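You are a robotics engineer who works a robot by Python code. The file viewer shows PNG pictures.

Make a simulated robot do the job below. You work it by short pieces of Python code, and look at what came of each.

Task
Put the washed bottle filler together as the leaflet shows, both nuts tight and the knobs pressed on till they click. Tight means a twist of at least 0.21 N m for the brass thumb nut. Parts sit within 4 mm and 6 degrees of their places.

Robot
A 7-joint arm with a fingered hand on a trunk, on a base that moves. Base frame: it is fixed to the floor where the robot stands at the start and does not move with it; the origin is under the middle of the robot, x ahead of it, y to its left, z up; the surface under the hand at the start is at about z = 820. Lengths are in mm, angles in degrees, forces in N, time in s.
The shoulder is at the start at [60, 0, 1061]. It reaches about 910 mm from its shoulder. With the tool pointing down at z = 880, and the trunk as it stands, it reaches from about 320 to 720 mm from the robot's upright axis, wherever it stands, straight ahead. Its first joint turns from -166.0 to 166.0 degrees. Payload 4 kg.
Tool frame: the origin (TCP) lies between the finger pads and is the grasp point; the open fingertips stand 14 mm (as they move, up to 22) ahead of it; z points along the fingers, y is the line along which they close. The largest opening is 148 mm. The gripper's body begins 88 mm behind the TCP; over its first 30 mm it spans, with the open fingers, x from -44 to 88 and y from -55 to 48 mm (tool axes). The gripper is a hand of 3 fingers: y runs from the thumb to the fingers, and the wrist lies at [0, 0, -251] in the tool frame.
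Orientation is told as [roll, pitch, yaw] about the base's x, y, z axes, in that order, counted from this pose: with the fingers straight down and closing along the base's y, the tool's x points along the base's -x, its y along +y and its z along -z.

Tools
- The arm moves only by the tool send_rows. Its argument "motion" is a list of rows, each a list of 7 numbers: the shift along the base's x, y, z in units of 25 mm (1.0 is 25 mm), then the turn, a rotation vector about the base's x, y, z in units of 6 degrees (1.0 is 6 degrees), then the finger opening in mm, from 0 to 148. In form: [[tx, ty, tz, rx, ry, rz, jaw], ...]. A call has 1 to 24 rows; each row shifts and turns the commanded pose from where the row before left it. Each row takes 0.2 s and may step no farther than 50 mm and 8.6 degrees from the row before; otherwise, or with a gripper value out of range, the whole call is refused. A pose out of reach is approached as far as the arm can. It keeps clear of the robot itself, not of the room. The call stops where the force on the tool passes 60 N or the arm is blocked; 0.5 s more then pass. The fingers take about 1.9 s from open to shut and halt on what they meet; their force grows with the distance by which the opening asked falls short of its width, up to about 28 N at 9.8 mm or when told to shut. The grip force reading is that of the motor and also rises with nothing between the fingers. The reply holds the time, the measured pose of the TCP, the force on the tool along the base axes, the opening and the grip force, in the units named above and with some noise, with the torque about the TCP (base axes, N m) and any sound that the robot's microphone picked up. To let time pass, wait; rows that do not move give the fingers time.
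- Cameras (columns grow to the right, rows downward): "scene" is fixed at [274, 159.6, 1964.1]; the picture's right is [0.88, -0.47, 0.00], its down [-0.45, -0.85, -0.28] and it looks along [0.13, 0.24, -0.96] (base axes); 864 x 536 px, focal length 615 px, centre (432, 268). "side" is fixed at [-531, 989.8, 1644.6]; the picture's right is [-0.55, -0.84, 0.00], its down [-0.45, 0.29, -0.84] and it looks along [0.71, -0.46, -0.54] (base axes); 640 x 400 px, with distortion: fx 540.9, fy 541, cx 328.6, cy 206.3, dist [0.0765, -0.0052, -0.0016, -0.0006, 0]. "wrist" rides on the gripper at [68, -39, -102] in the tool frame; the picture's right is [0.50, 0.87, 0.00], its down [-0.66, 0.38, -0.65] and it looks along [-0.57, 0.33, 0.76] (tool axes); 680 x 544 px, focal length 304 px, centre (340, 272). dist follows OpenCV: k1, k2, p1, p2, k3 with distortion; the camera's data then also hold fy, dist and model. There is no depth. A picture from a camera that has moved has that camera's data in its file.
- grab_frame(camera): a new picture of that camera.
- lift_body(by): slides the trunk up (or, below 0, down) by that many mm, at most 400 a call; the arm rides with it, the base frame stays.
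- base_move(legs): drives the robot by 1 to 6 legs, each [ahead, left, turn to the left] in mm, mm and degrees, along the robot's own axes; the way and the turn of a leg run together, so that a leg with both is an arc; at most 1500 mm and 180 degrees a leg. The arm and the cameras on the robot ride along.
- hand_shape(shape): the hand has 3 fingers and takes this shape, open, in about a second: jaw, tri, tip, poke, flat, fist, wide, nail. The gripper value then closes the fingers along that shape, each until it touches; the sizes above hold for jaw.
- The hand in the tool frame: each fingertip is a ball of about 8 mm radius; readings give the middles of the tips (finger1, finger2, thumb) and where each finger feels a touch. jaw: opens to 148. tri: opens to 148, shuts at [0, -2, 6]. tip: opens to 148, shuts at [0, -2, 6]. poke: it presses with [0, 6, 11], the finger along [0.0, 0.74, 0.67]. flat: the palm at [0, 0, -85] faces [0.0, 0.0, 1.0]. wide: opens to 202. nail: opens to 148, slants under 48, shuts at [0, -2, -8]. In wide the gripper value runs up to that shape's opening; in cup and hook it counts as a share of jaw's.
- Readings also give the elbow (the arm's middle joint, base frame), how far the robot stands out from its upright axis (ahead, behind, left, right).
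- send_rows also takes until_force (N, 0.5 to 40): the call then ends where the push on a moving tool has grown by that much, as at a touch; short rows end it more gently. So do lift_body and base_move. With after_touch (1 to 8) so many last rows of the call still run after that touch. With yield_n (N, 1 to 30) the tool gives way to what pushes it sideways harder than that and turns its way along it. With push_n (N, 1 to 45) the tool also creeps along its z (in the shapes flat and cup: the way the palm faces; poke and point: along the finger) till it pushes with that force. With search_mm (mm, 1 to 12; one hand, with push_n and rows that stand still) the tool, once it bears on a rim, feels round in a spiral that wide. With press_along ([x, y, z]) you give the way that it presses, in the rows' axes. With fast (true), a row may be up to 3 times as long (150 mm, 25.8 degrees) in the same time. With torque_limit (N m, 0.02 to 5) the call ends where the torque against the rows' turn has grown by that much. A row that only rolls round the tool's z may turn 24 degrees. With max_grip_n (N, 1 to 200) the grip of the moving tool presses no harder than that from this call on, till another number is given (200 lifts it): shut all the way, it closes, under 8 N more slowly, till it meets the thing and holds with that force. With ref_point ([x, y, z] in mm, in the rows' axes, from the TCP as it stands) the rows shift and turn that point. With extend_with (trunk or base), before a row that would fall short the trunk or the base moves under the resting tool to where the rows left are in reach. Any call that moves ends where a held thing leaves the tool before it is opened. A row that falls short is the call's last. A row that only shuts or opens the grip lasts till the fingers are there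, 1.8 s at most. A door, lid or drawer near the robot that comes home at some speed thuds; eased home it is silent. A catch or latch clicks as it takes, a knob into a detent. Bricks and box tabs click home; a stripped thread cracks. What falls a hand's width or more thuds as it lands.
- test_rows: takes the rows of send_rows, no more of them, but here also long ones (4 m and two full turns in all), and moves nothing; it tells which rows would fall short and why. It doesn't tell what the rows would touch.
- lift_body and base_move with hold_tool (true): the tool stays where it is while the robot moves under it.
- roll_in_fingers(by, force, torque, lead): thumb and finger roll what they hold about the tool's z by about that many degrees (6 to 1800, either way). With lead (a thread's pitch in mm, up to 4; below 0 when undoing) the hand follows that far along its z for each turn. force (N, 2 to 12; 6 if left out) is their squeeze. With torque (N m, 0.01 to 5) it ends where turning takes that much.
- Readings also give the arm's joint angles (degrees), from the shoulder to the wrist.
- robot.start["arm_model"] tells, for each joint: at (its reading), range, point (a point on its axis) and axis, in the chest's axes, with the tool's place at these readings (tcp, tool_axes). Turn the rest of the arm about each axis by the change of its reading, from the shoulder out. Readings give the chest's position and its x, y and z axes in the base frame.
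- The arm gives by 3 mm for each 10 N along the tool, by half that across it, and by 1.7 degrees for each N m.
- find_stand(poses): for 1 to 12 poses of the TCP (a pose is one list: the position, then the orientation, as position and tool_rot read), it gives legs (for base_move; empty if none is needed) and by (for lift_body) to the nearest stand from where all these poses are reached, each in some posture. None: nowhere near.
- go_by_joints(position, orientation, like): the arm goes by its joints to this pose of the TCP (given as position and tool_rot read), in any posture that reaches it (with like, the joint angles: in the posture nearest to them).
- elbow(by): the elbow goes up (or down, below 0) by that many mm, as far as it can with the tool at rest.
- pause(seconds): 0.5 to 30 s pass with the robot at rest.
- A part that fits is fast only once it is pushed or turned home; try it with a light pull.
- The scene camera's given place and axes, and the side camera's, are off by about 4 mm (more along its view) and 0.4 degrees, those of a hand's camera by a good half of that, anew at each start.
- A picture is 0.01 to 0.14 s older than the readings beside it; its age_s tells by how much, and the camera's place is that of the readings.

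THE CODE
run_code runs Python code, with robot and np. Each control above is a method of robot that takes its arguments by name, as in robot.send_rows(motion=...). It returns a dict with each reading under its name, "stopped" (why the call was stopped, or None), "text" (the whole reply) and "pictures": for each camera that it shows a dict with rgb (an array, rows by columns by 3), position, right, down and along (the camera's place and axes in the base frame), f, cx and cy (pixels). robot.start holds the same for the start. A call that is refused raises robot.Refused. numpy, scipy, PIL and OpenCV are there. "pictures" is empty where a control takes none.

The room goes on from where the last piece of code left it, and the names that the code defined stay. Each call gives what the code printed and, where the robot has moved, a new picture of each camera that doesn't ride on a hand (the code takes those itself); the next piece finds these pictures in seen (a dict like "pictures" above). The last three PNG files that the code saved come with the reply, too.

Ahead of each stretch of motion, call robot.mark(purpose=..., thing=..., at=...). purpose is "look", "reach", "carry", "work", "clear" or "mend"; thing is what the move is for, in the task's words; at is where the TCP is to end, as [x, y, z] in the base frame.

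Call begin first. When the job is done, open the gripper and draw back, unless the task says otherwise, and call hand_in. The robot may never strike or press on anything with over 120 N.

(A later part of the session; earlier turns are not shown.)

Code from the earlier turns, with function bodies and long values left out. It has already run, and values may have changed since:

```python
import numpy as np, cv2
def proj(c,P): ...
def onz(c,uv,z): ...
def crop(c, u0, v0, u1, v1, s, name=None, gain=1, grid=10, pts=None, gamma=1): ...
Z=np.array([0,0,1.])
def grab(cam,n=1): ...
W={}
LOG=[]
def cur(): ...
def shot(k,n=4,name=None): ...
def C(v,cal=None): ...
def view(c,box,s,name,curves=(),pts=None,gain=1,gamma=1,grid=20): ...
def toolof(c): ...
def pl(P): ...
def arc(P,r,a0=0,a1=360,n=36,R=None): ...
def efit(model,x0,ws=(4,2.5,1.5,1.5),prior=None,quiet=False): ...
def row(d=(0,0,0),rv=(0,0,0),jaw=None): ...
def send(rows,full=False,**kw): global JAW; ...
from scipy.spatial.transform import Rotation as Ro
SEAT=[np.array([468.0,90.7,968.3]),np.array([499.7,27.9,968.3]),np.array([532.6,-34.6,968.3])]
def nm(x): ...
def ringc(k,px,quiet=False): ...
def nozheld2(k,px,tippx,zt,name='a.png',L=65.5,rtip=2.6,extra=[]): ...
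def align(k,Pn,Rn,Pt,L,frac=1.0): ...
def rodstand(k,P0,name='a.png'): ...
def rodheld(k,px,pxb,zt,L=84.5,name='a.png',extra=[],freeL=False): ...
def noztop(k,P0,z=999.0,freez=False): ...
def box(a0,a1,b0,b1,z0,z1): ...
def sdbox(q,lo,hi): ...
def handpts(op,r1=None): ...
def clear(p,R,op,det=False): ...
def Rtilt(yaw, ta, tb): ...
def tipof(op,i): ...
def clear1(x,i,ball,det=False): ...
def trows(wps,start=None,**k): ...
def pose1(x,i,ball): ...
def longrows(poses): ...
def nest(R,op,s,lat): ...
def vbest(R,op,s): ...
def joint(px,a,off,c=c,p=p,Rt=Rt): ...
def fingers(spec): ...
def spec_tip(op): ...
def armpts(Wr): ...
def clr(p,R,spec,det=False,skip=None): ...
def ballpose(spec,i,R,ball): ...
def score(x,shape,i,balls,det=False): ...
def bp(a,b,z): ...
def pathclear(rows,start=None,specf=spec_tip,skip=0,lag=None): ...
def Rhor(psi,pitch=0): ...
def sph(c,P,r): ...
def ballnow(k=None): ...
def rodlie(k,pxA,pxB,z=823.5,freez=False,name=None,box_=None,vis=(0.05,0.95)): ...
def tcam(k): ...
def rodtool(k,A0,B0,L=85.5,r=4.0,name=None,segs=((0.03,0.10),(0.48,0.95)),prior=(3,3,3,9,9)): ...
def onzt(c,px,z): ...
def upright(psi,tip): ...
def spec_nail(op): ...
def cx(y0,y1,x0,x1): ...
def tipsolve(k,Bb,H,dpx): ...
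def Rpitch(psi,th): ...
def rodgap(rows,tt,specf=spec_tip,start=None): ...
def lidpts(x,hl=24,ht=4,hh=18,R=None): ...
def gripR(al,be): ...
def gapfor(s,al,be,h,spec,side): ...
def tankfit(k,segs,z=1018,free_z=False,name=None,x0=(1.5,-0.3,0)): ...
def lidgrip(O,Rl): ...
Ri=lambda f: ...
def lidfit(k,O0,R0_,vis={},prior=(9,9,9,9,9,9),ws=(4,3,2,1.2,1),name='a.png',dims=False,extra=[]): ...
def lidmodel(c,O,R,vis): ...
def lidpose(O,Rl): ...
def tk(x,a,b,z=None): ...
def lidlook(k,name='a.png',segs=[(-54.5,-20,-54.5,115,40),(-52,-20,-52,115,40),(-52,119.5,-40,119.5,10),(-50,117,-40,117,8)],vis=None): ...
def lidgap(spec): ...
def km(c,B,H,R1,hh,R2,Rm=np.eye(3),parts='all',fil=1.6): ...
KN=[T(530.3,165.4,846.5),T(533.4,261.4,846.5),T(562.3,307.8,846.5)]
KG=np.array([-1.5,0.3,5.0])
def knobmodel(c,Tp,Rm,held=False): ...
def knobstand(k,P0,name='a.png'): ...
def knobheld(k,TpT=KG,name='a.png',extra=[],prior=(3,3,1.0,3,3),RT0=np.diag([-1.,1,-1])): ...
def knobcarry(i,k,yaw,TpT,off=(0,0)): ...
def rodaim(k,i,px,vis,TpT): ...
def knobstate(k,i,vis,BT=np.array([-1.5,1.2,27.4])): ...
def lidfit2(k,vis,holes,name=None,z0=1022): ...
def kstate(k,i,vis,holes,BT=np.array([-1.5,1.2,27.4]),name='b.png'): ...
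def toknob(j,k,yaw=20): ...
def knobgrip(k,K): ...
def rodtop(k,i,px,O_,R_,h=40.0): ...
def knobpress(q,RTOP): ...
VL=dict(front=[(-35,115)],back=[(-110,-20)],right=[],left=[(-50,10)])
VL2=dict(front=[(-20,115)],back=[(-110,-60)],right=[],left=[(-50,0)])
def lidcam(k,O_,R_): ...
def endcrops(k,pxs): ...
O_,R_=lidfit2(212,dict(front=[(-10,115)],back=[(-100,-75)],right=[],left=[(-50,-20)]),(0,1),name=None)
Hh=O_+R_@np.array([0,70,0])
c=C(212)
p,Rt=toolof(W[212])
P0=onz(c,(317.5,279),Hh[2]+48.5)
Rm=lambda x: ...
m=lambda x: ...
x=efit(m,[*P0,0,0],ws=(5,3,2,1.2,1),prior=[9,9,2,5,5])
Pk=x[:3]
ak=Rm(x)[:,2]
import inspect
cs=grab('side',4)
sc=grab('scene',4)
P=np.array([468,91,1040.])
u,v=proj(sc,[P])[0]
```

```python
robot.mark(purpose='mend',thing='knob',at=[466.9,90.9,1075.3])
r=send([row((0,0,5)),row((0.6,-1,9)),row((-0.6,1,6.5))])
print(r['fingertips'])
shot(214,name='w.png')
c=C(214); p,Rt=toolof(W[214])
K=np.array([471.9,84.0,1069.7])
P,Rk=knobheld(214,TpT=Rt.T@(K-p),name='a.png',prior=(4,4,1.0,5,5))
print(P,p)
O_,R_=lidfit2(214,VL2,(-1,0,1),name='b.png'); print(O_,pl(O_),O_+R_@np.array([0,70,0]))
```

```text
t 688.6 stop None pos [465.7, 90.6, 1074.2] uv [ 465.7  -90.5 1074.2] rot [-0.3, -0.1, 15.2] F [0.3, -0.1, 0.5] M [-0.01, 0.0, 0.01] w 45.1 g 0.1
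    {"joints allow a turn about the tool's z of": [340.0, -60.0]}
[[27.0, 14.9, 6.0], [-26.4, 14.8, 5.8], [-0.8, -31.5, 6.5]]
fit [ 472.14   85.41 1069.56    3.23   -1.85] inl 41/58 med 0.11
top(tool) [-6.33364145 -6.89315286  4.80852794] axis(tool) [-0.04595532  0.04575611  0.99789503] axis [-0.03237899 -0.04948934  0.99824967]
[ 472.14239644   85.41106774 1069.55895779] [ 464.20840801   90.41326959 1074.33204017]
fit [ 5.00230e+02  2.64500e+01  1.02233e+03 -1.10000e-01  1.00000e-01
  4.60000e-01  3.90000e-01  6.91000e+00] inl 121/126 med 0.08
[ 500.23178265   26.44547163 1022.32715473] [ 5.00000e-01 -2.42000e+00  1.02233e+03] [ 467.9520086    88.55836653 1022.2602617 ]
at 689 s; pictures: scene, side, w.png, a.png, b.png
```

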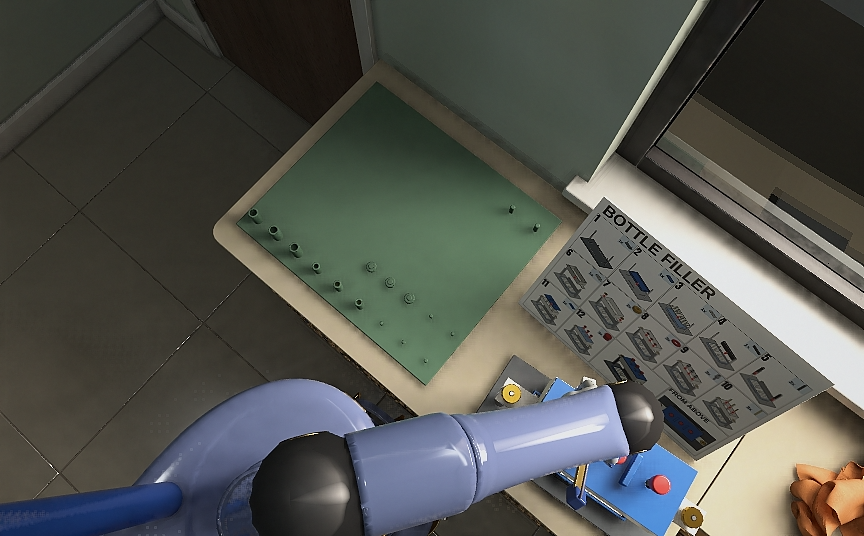

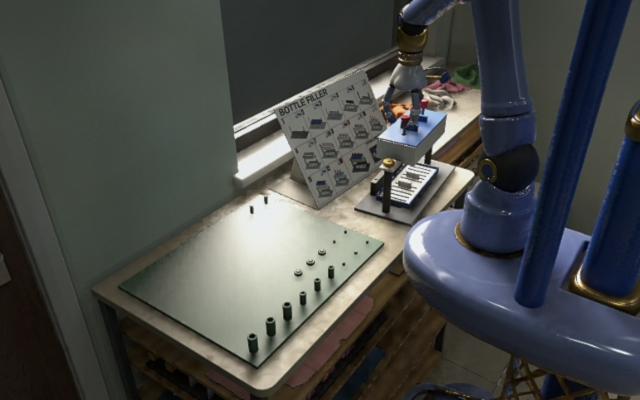

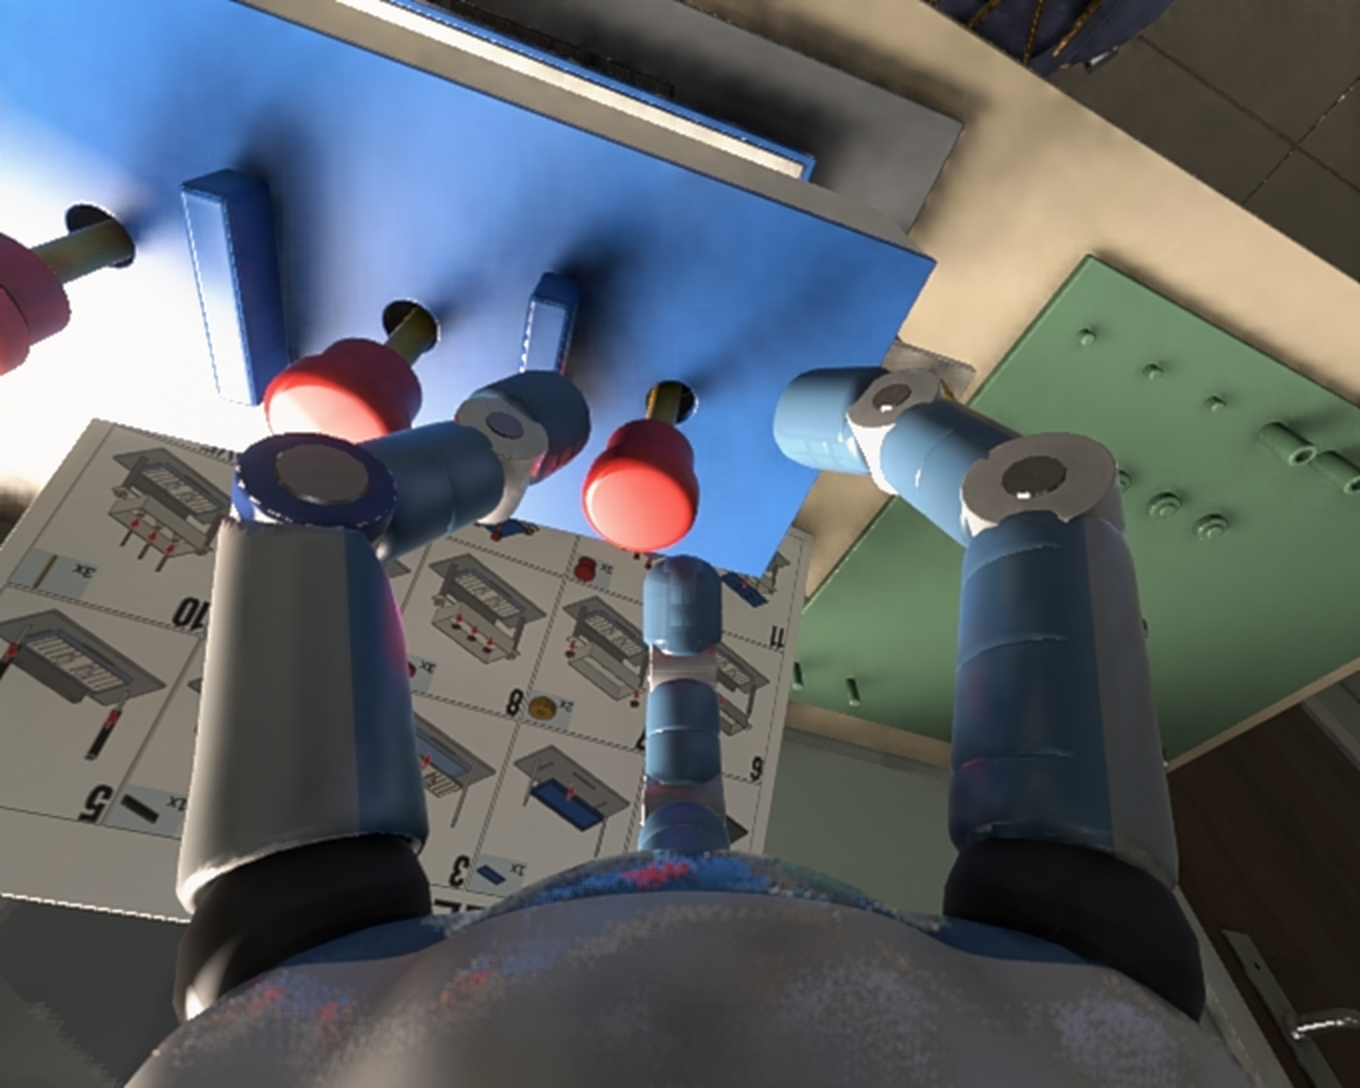

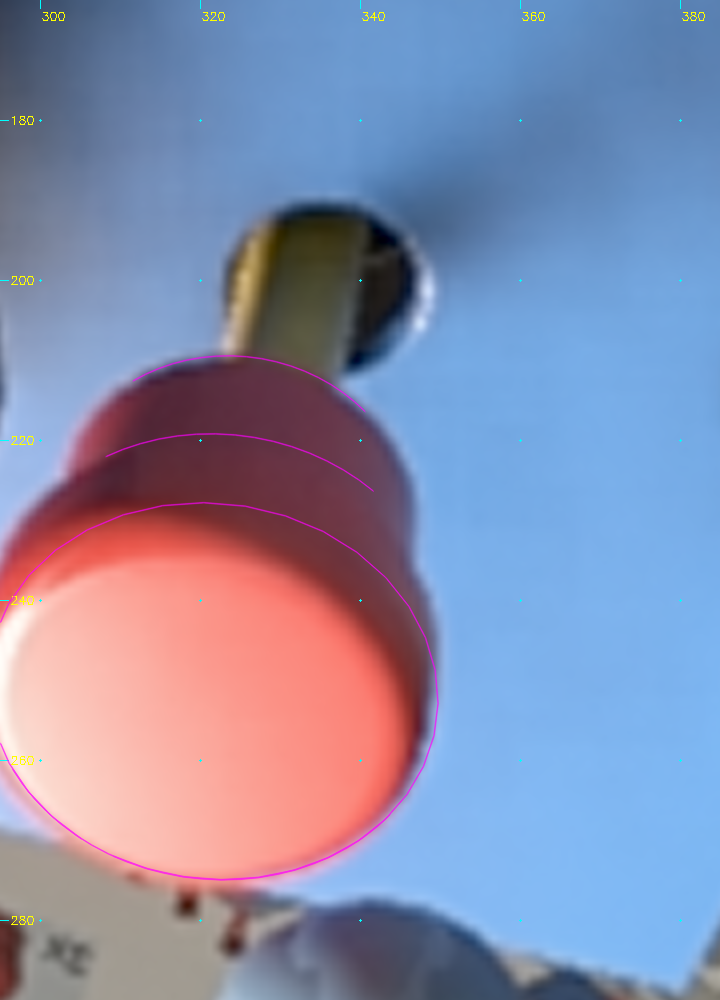

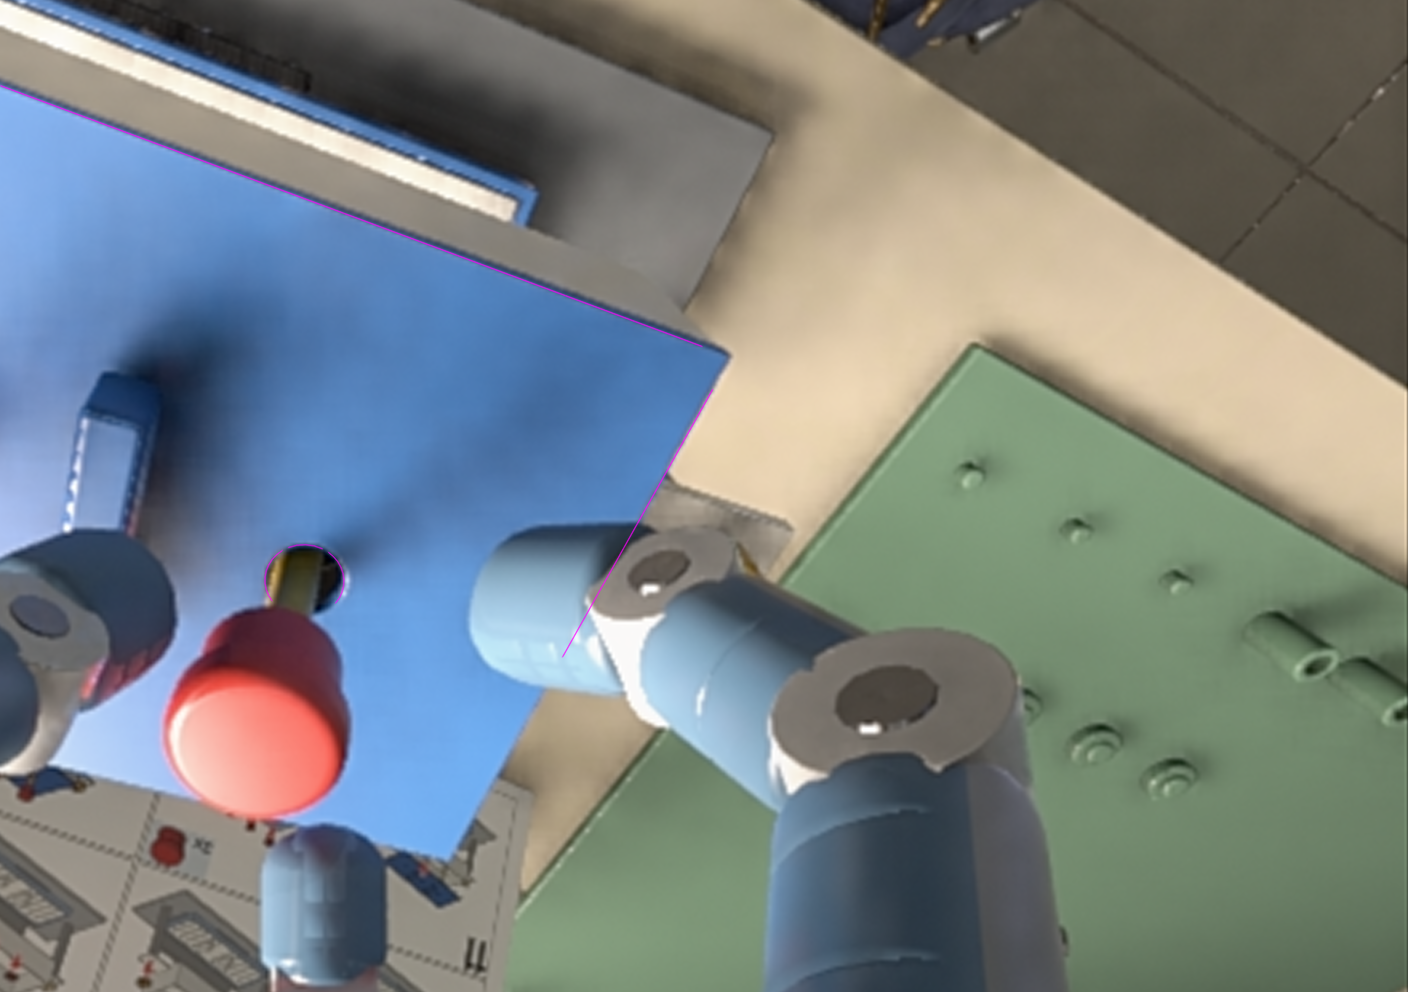

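```python
Hh=O_+R_@np.array([0,70,0]); d=Hh-(p+Rt@KG); d[2]=0.3; print(d)
r=send([row(d,jaw=40),row(jaw=15)]); print(r['fingertips'])
shot(215,name='w.png')
P,Rk=knobheld(215,name='a.png')
q=kstate(216,0,VL2,(-1,0,1))
```

```text
[ 2.37570213 -2.50736248  0.3       ]
t 689.9 stop None pos [469.0, 88.3, 1075.8] uv [ 467.9  -93.8 1075.8] rot [-0.3, -0.2, 15.2] F [0.9, 0.0, 0.9] M [-0.02, -0.07, 0.04] w 24.7 g 19.1
    {'touch': [[10.0, 6.3, 3.0], [-10.9, 6.8, 5.3], [-0.3, -13.2, 4.6]], "joints allow a turn about the tool's z of": [340.0, -60.0]}
[[15.6, 8.4, 4.0], [-15.6, 10.2, 4.9], [-1.1, -17.7, 5.4]]
fit [ 467.8    86.1  1075.68    8.12   -2.03] inl 47/58 med 0.14
top(tool) [ 1.20333994 -2.26924954 -0.49758675] axis(tool) [-0.07106774  0.12708472  0.98934264] axis [-0.03829499 -0.13601913  0.9899658 ]
fit [5.00320e+02 2.64600e+01 1.02201e+03 1.00000e-02 0.00000e+00 2.80000e-01
 2.90000e-01 6.88000e+00] inl 124/126 med 0.08
knob bottom rel. hole [ 1.80975876  0.56676925 25.74244907]
at 690 s; pictures: scene, side, w.png, a.png, b.png
```

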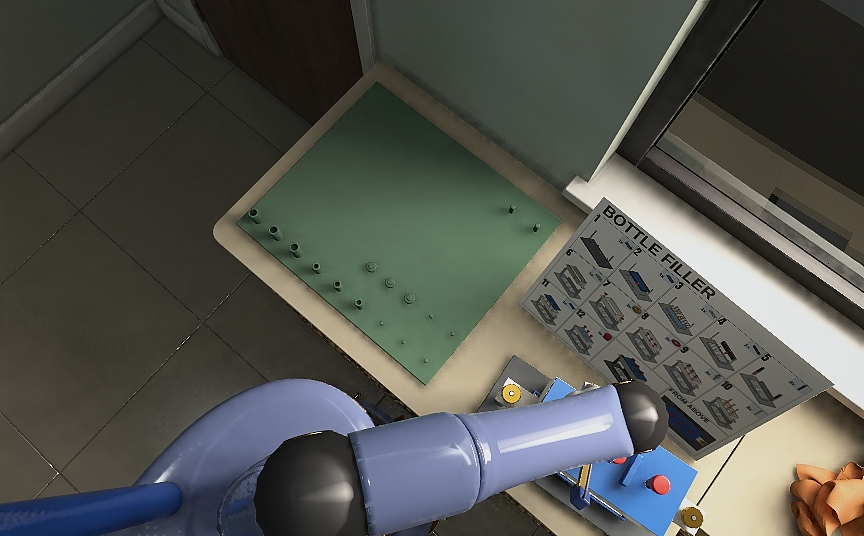

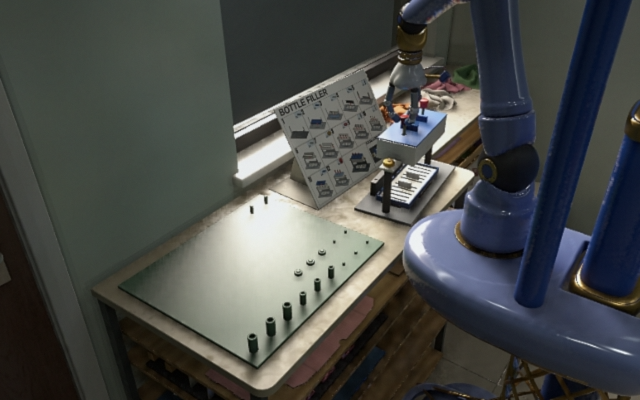

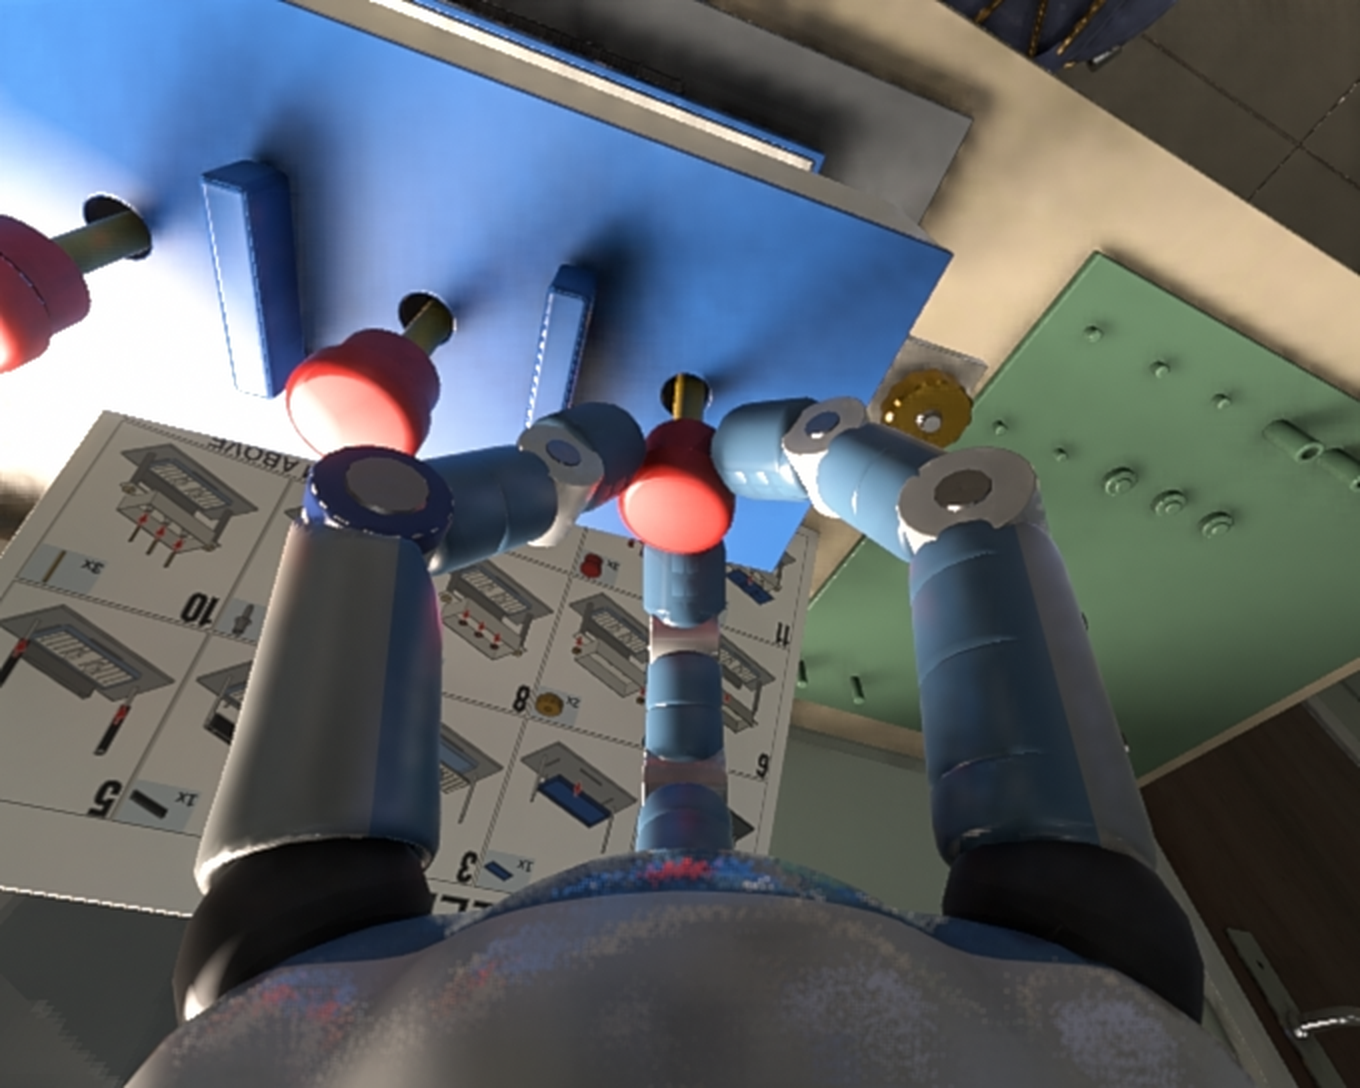

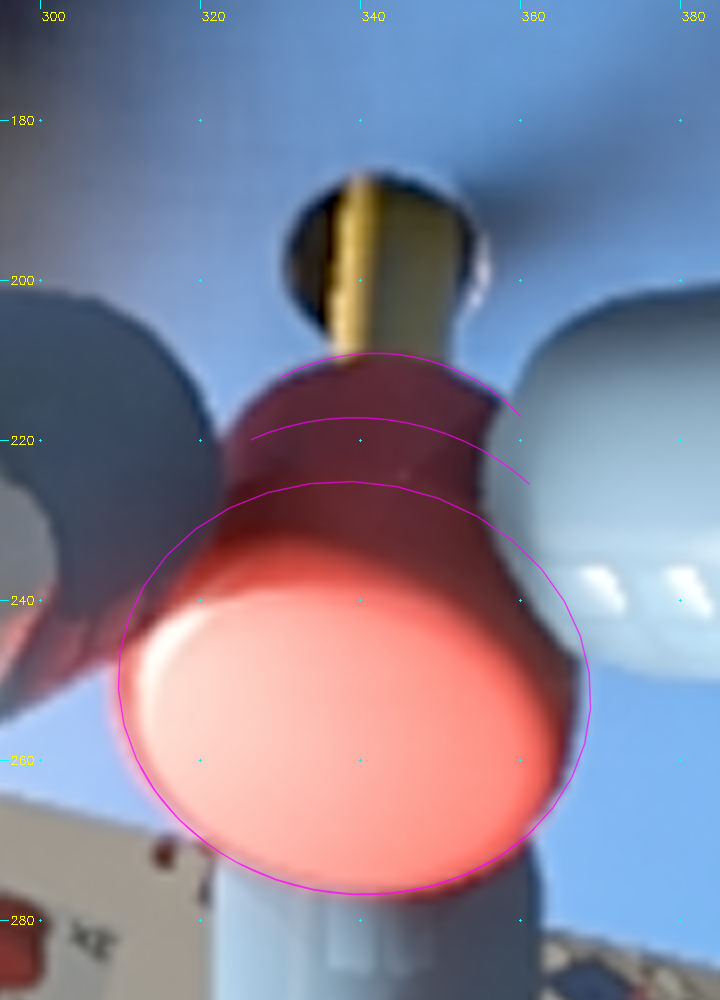

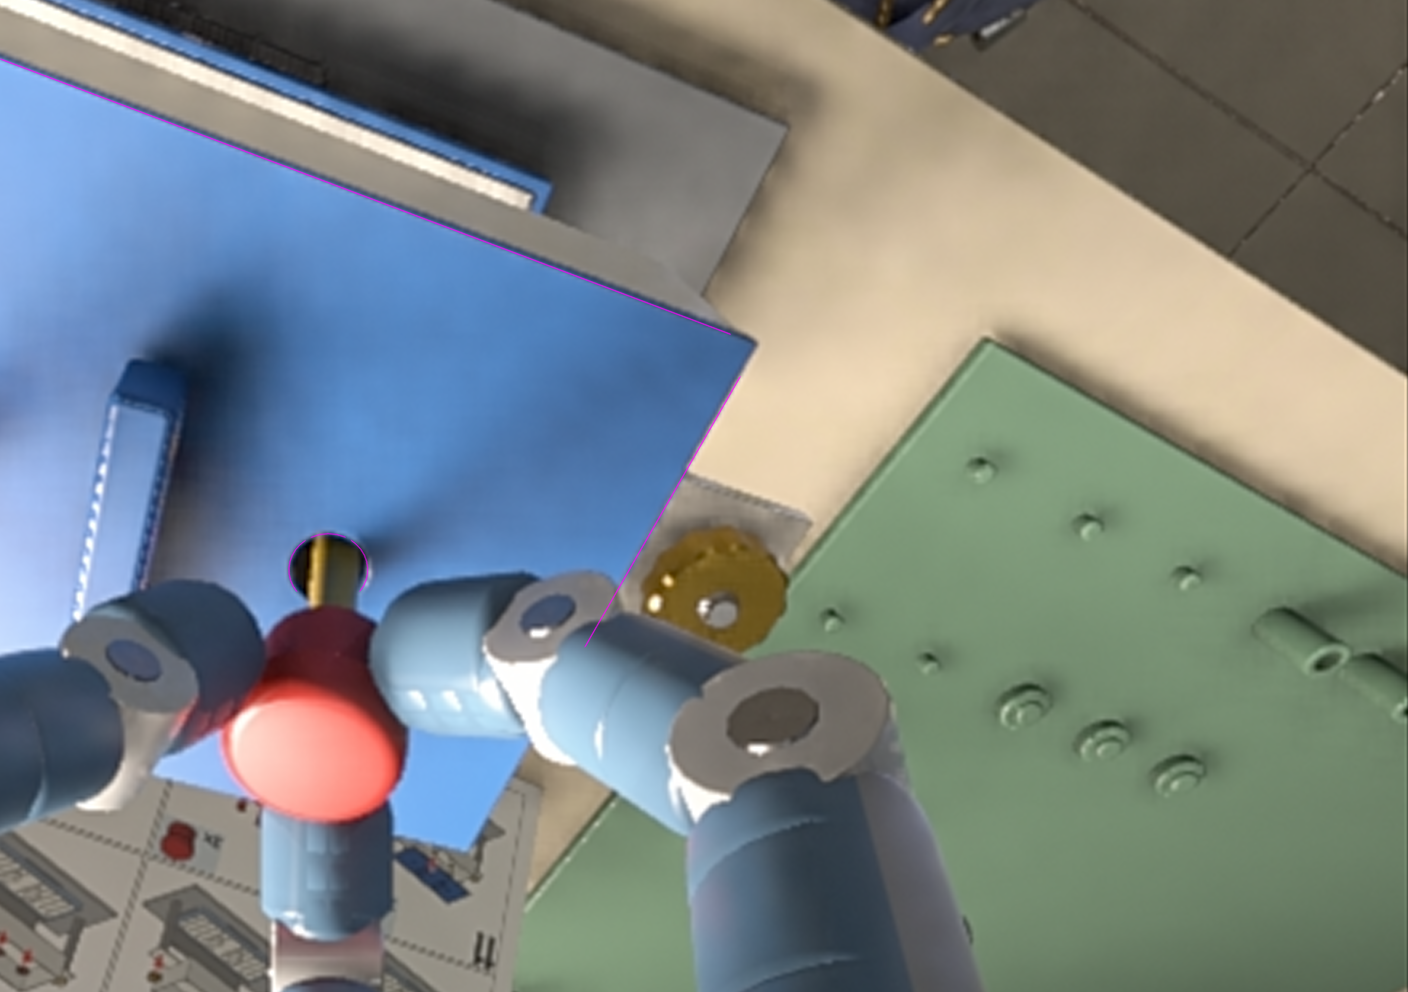

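```python
robot.mark(purpose='mend',thing='knob',at=[469,88.3,1110])
r=send([row((0,0,4)),row((0,0,7)),row((0,0,7))]); print(r['fingertips'])
shot(217,name='w.png')
P,Rk=knobheld(217,TpT=np.array([-0.5,-0.5,1.]),name='a.png',prior=(4,4,4.0,5,5))
cs=grab('side',4)
u,v=proj(cs,[[468,90,1060.]])[0]
crop(cs,u-35,v-30,u+35,v+30,14,'b.png',grid=10);
```

```text
t 691.0 stop None pos [467.7, 89.1, 1093.6] uv [ 467.   -92.6 1093.6] rot [-0.2, 0.0, 15.2] F [0.8, -0.2, -0.1] M [-0.01, -0.07, 0.01] w 24.3 g 19.1
    {'touch': [[9.9, 6.1, 2.1], [-12.0, 7.2, 5.4], [0.6, -12.8, 5.6]], "joints allow a turn about the tool's z of": [340.0, -50.0]}
[[14.4, 6.8, 4.7], [-16.2, 9.3, 4.6], [-1.1, -17.7, 5.4]]
fit [ 468.68   86.45 1093.41    7.45    2.86] inl 49/58 med 0.14
top(tool) [-0.66371864 -1.89261919  0.54931216] axis(tool) [0.01398308 0.1380784  0.99032259] axis [ 0.05122121 -0.1265181   0.99064098]
at 691 s; pictures: scene, side, w.png, a.png, b.png
```

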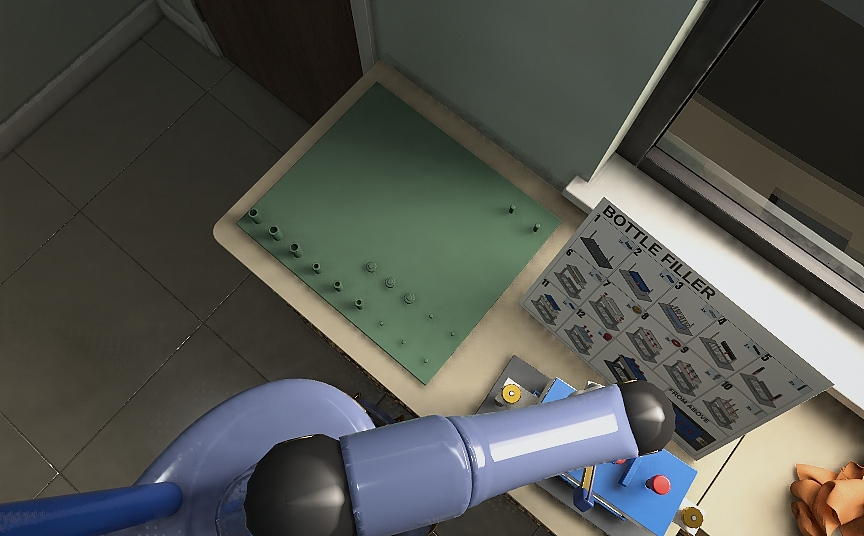

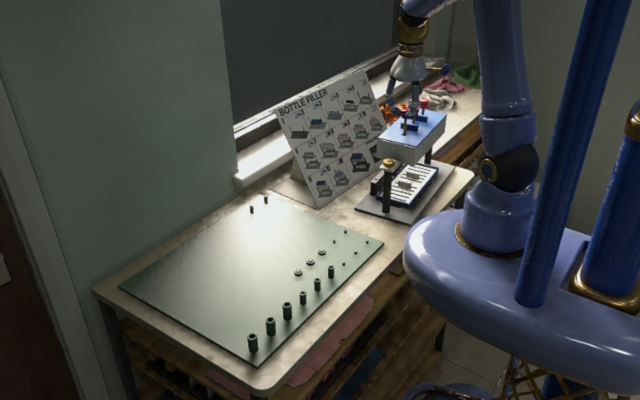

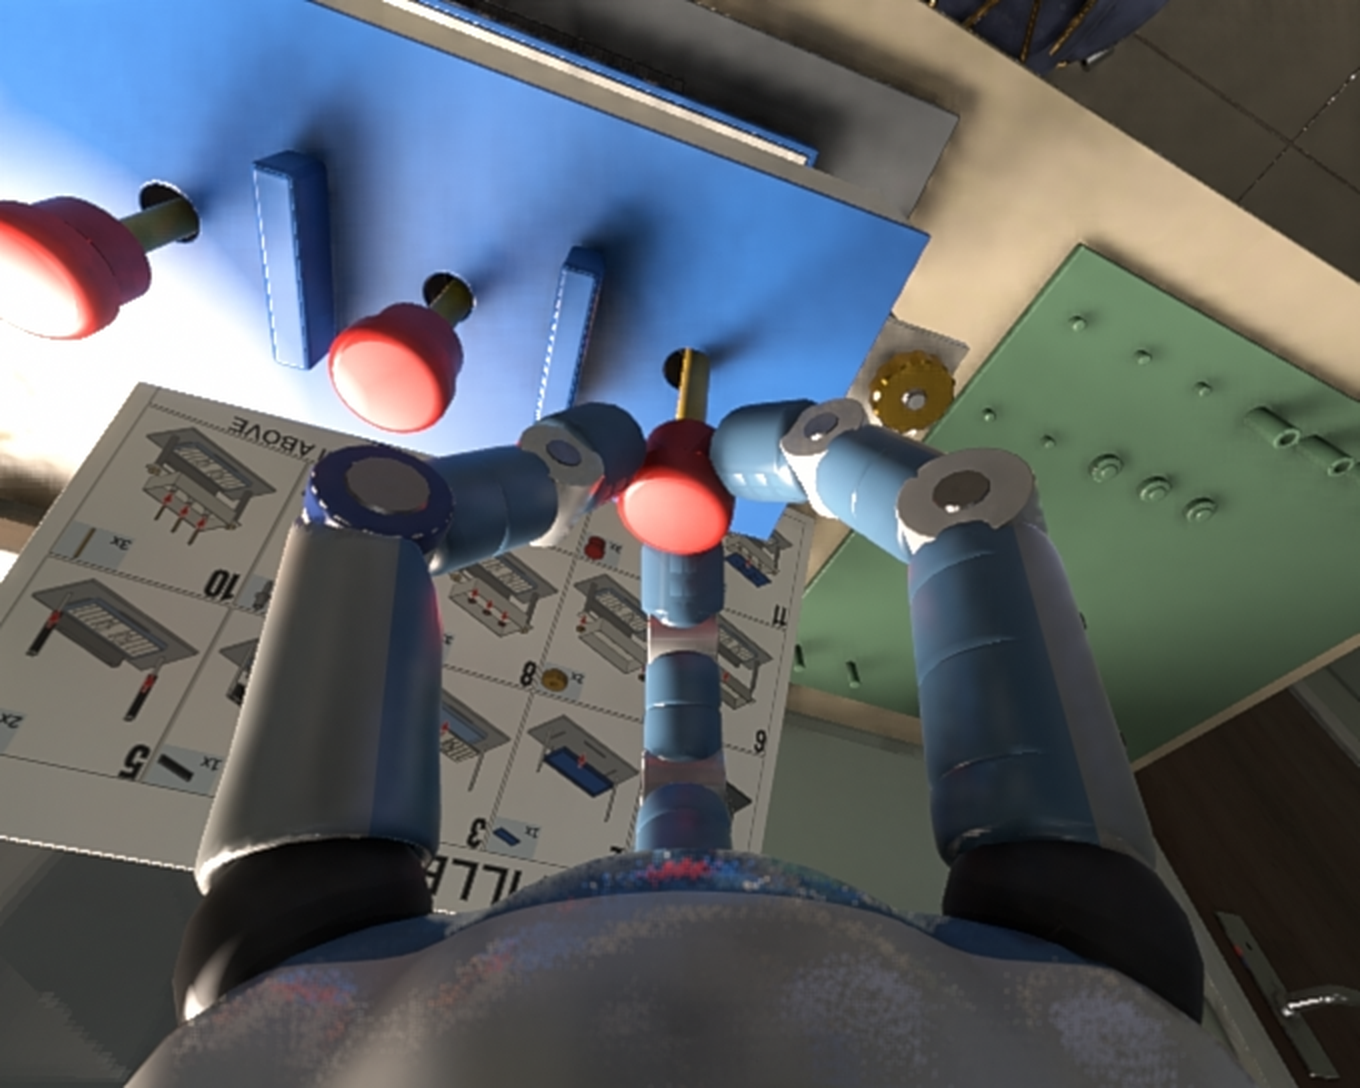

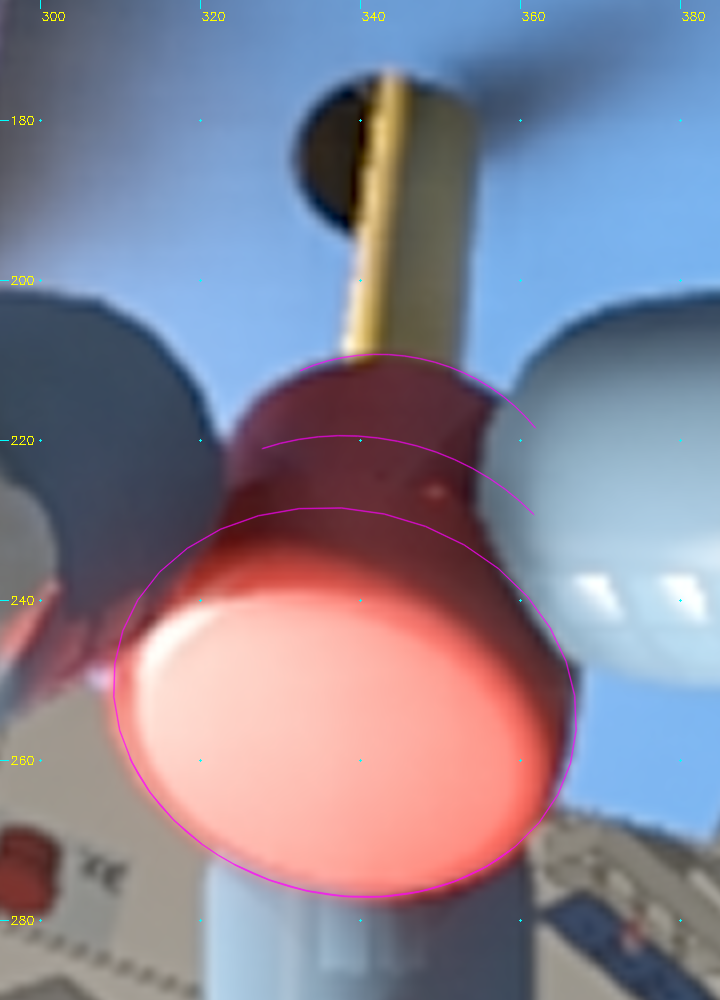

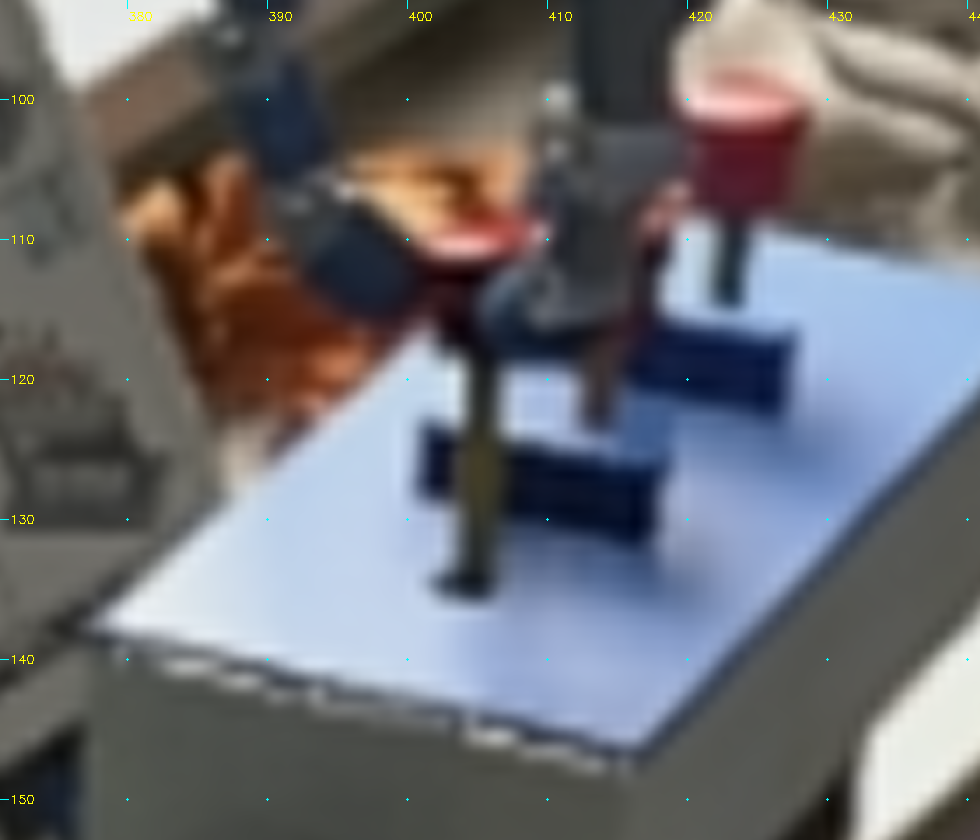

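```python
cs=C(grab('side',12))
pts=[[468,89,z] for z in (1022,1061,1071.4,1093.4)]+[[531.9,-34.2,z] for z in (1022,1048,1070)]
print(proj(cs,pts))
crop(cs,392,100,418,140,26,'b.png',grid=5,pts=np.array(pts),gamma=0.7)
im=cs['f32'].mean(2)
np.set_printoptions(linewidth=200)
print(np.arange(399,411)); 
for v in range(112,138): print(v,im[v,399:411].round(0).astype(int))
O_,R_=lidfit2(217,VL2,(-1,0,1)); print(pl(O_))
c=C(217); Hh=O_+R_@np.array([0,70,0])
view(c,(310,160,380,285),9,'a.png',[arc(Hh+Z*40,4)[0],arc(Hh,6.8)[0],arc(P-Rk[:,2]*22,11,R=Rk)[0],arc(P-Rk[:,2]*22,4,R=Rk)[0]],gamma=0.6);
print(LOG[-1][:600])
```

```text
[[403.32570415 134.62859102]
 [404.43171196 121.14549273]
 [404.73350023 117.47874019]
 [405.38175678 109.61986928]
 [422.03136535 116.46526097]
 [422.9011197  107.91787942]
 [423.65275221 100.553816  ]]
[399 400 401 402 403 404 405 406 407 408 409 410]
112 [ 39  30  22  18  15  13  32  78 108  91  78  83]
113 [ 34  28  31  35  28  28  62 100  89  74  65  89]
114 [30 33 40 32 31 38 75 83 62 71 88 93]
115 [38 57 61 28 18 28 60 55 44 64 95 88]
116 [ 66 105 110  44  12  19  40  41  36  33  50  45]
117 [118 176 154  73  40  19  26  34  35  31  28  23]
118 [188 214 194 146 124  50  22  42  60  63  61  59]
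119 [213 215 213 209 201  84  32  80 140 149 146 141]
120 [214 214 214 217 210  86  38 102 183 198 193 192]
121 [214 214 213 215 204  85  44 112 192 195 192 191]
122 [215 201 177 189 192  83  47 116 194 195 194 191]
123 [214 174  97 101 119  61  50 111 187 193 197 191]
124 [216 168  65  32  52  51  51  64  93 100 116 148]
125 [215 160  61  27  58  56  53  46  32  30  39  59]
126 [213 151  56  27  59  56  54  48  28  22  24  23]
127 [207 137  54  32  59  55  54  46  27  24  27  26]
128 [207 162 110  84  76  55  53  41  21  21  25  24]
129 [207 196 181 163 119  60  52  45  29  27  28  21]
130 [206 197 195 187 127  58  52  62  65  64  60  48]
131 [206 200 199 191 124  55  50  70  84  87  86  91]
132 [206 202 202 190 120  52  53  87 104 104 102 105]
133 [209 207 193 154  87  41  51  92 115 116 115 119]
134 [211 207 161  90  52  30  47 100 130 131 131 132]
135 [213 213 195 143 110  80  90 136 148 146 148 150]
136 [214 215 214 207 197 186 178 171 161 160 163 167]
137 [214 214 214 209 201 191 184 177 170 170 172 176]
fit [4.99450e+02 2.67700e+01 1.02272e+03 2.80000e-01 1.20000e-01 5.00000e-01 1.00000e-01 6.86000e+00] inl 116/126 med 0.09
[-5.00000e-02 -1.78000e+00  1.02272e+03]
t: 691.0
position: [467.7, 89.1, 1093.6]
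tool_rot: [-0.2, 0.0, 15.2]
ft_force: [0.8, -0.2, -0.1]
torque: [-0.01, -0.07, 0.01]
grip_width: 24.3
grasp_force: 19.1
shape: tip
fingertips: [[14.4, 6.8, 4.7], [-16.2, 9.3, 4.6], [-1.1, -17.7, 5.4]]
touch: [[9.9, 6.1, 2.1], [-12.0, 7.2, 5.4], [0.6, -12.8, 5.6]]
joint angles: [26.2, 14.9, -10.5, 103.0, 2.8, 62.3, -121.0]
elbow: [178.6, 172.3, 1464.7]
joints allow a turn about the tool's z of: [340.0, -50.0]
trunk travel left (down, up): [-581.0, 9.0]
robot x, y, heading: [1.7, 164.7, 21.7]
stands out: [466.0, 334.0, 341.0, 327.0]
chest position: [0.0,
at 691 s; pictures: b.png, a.png
```

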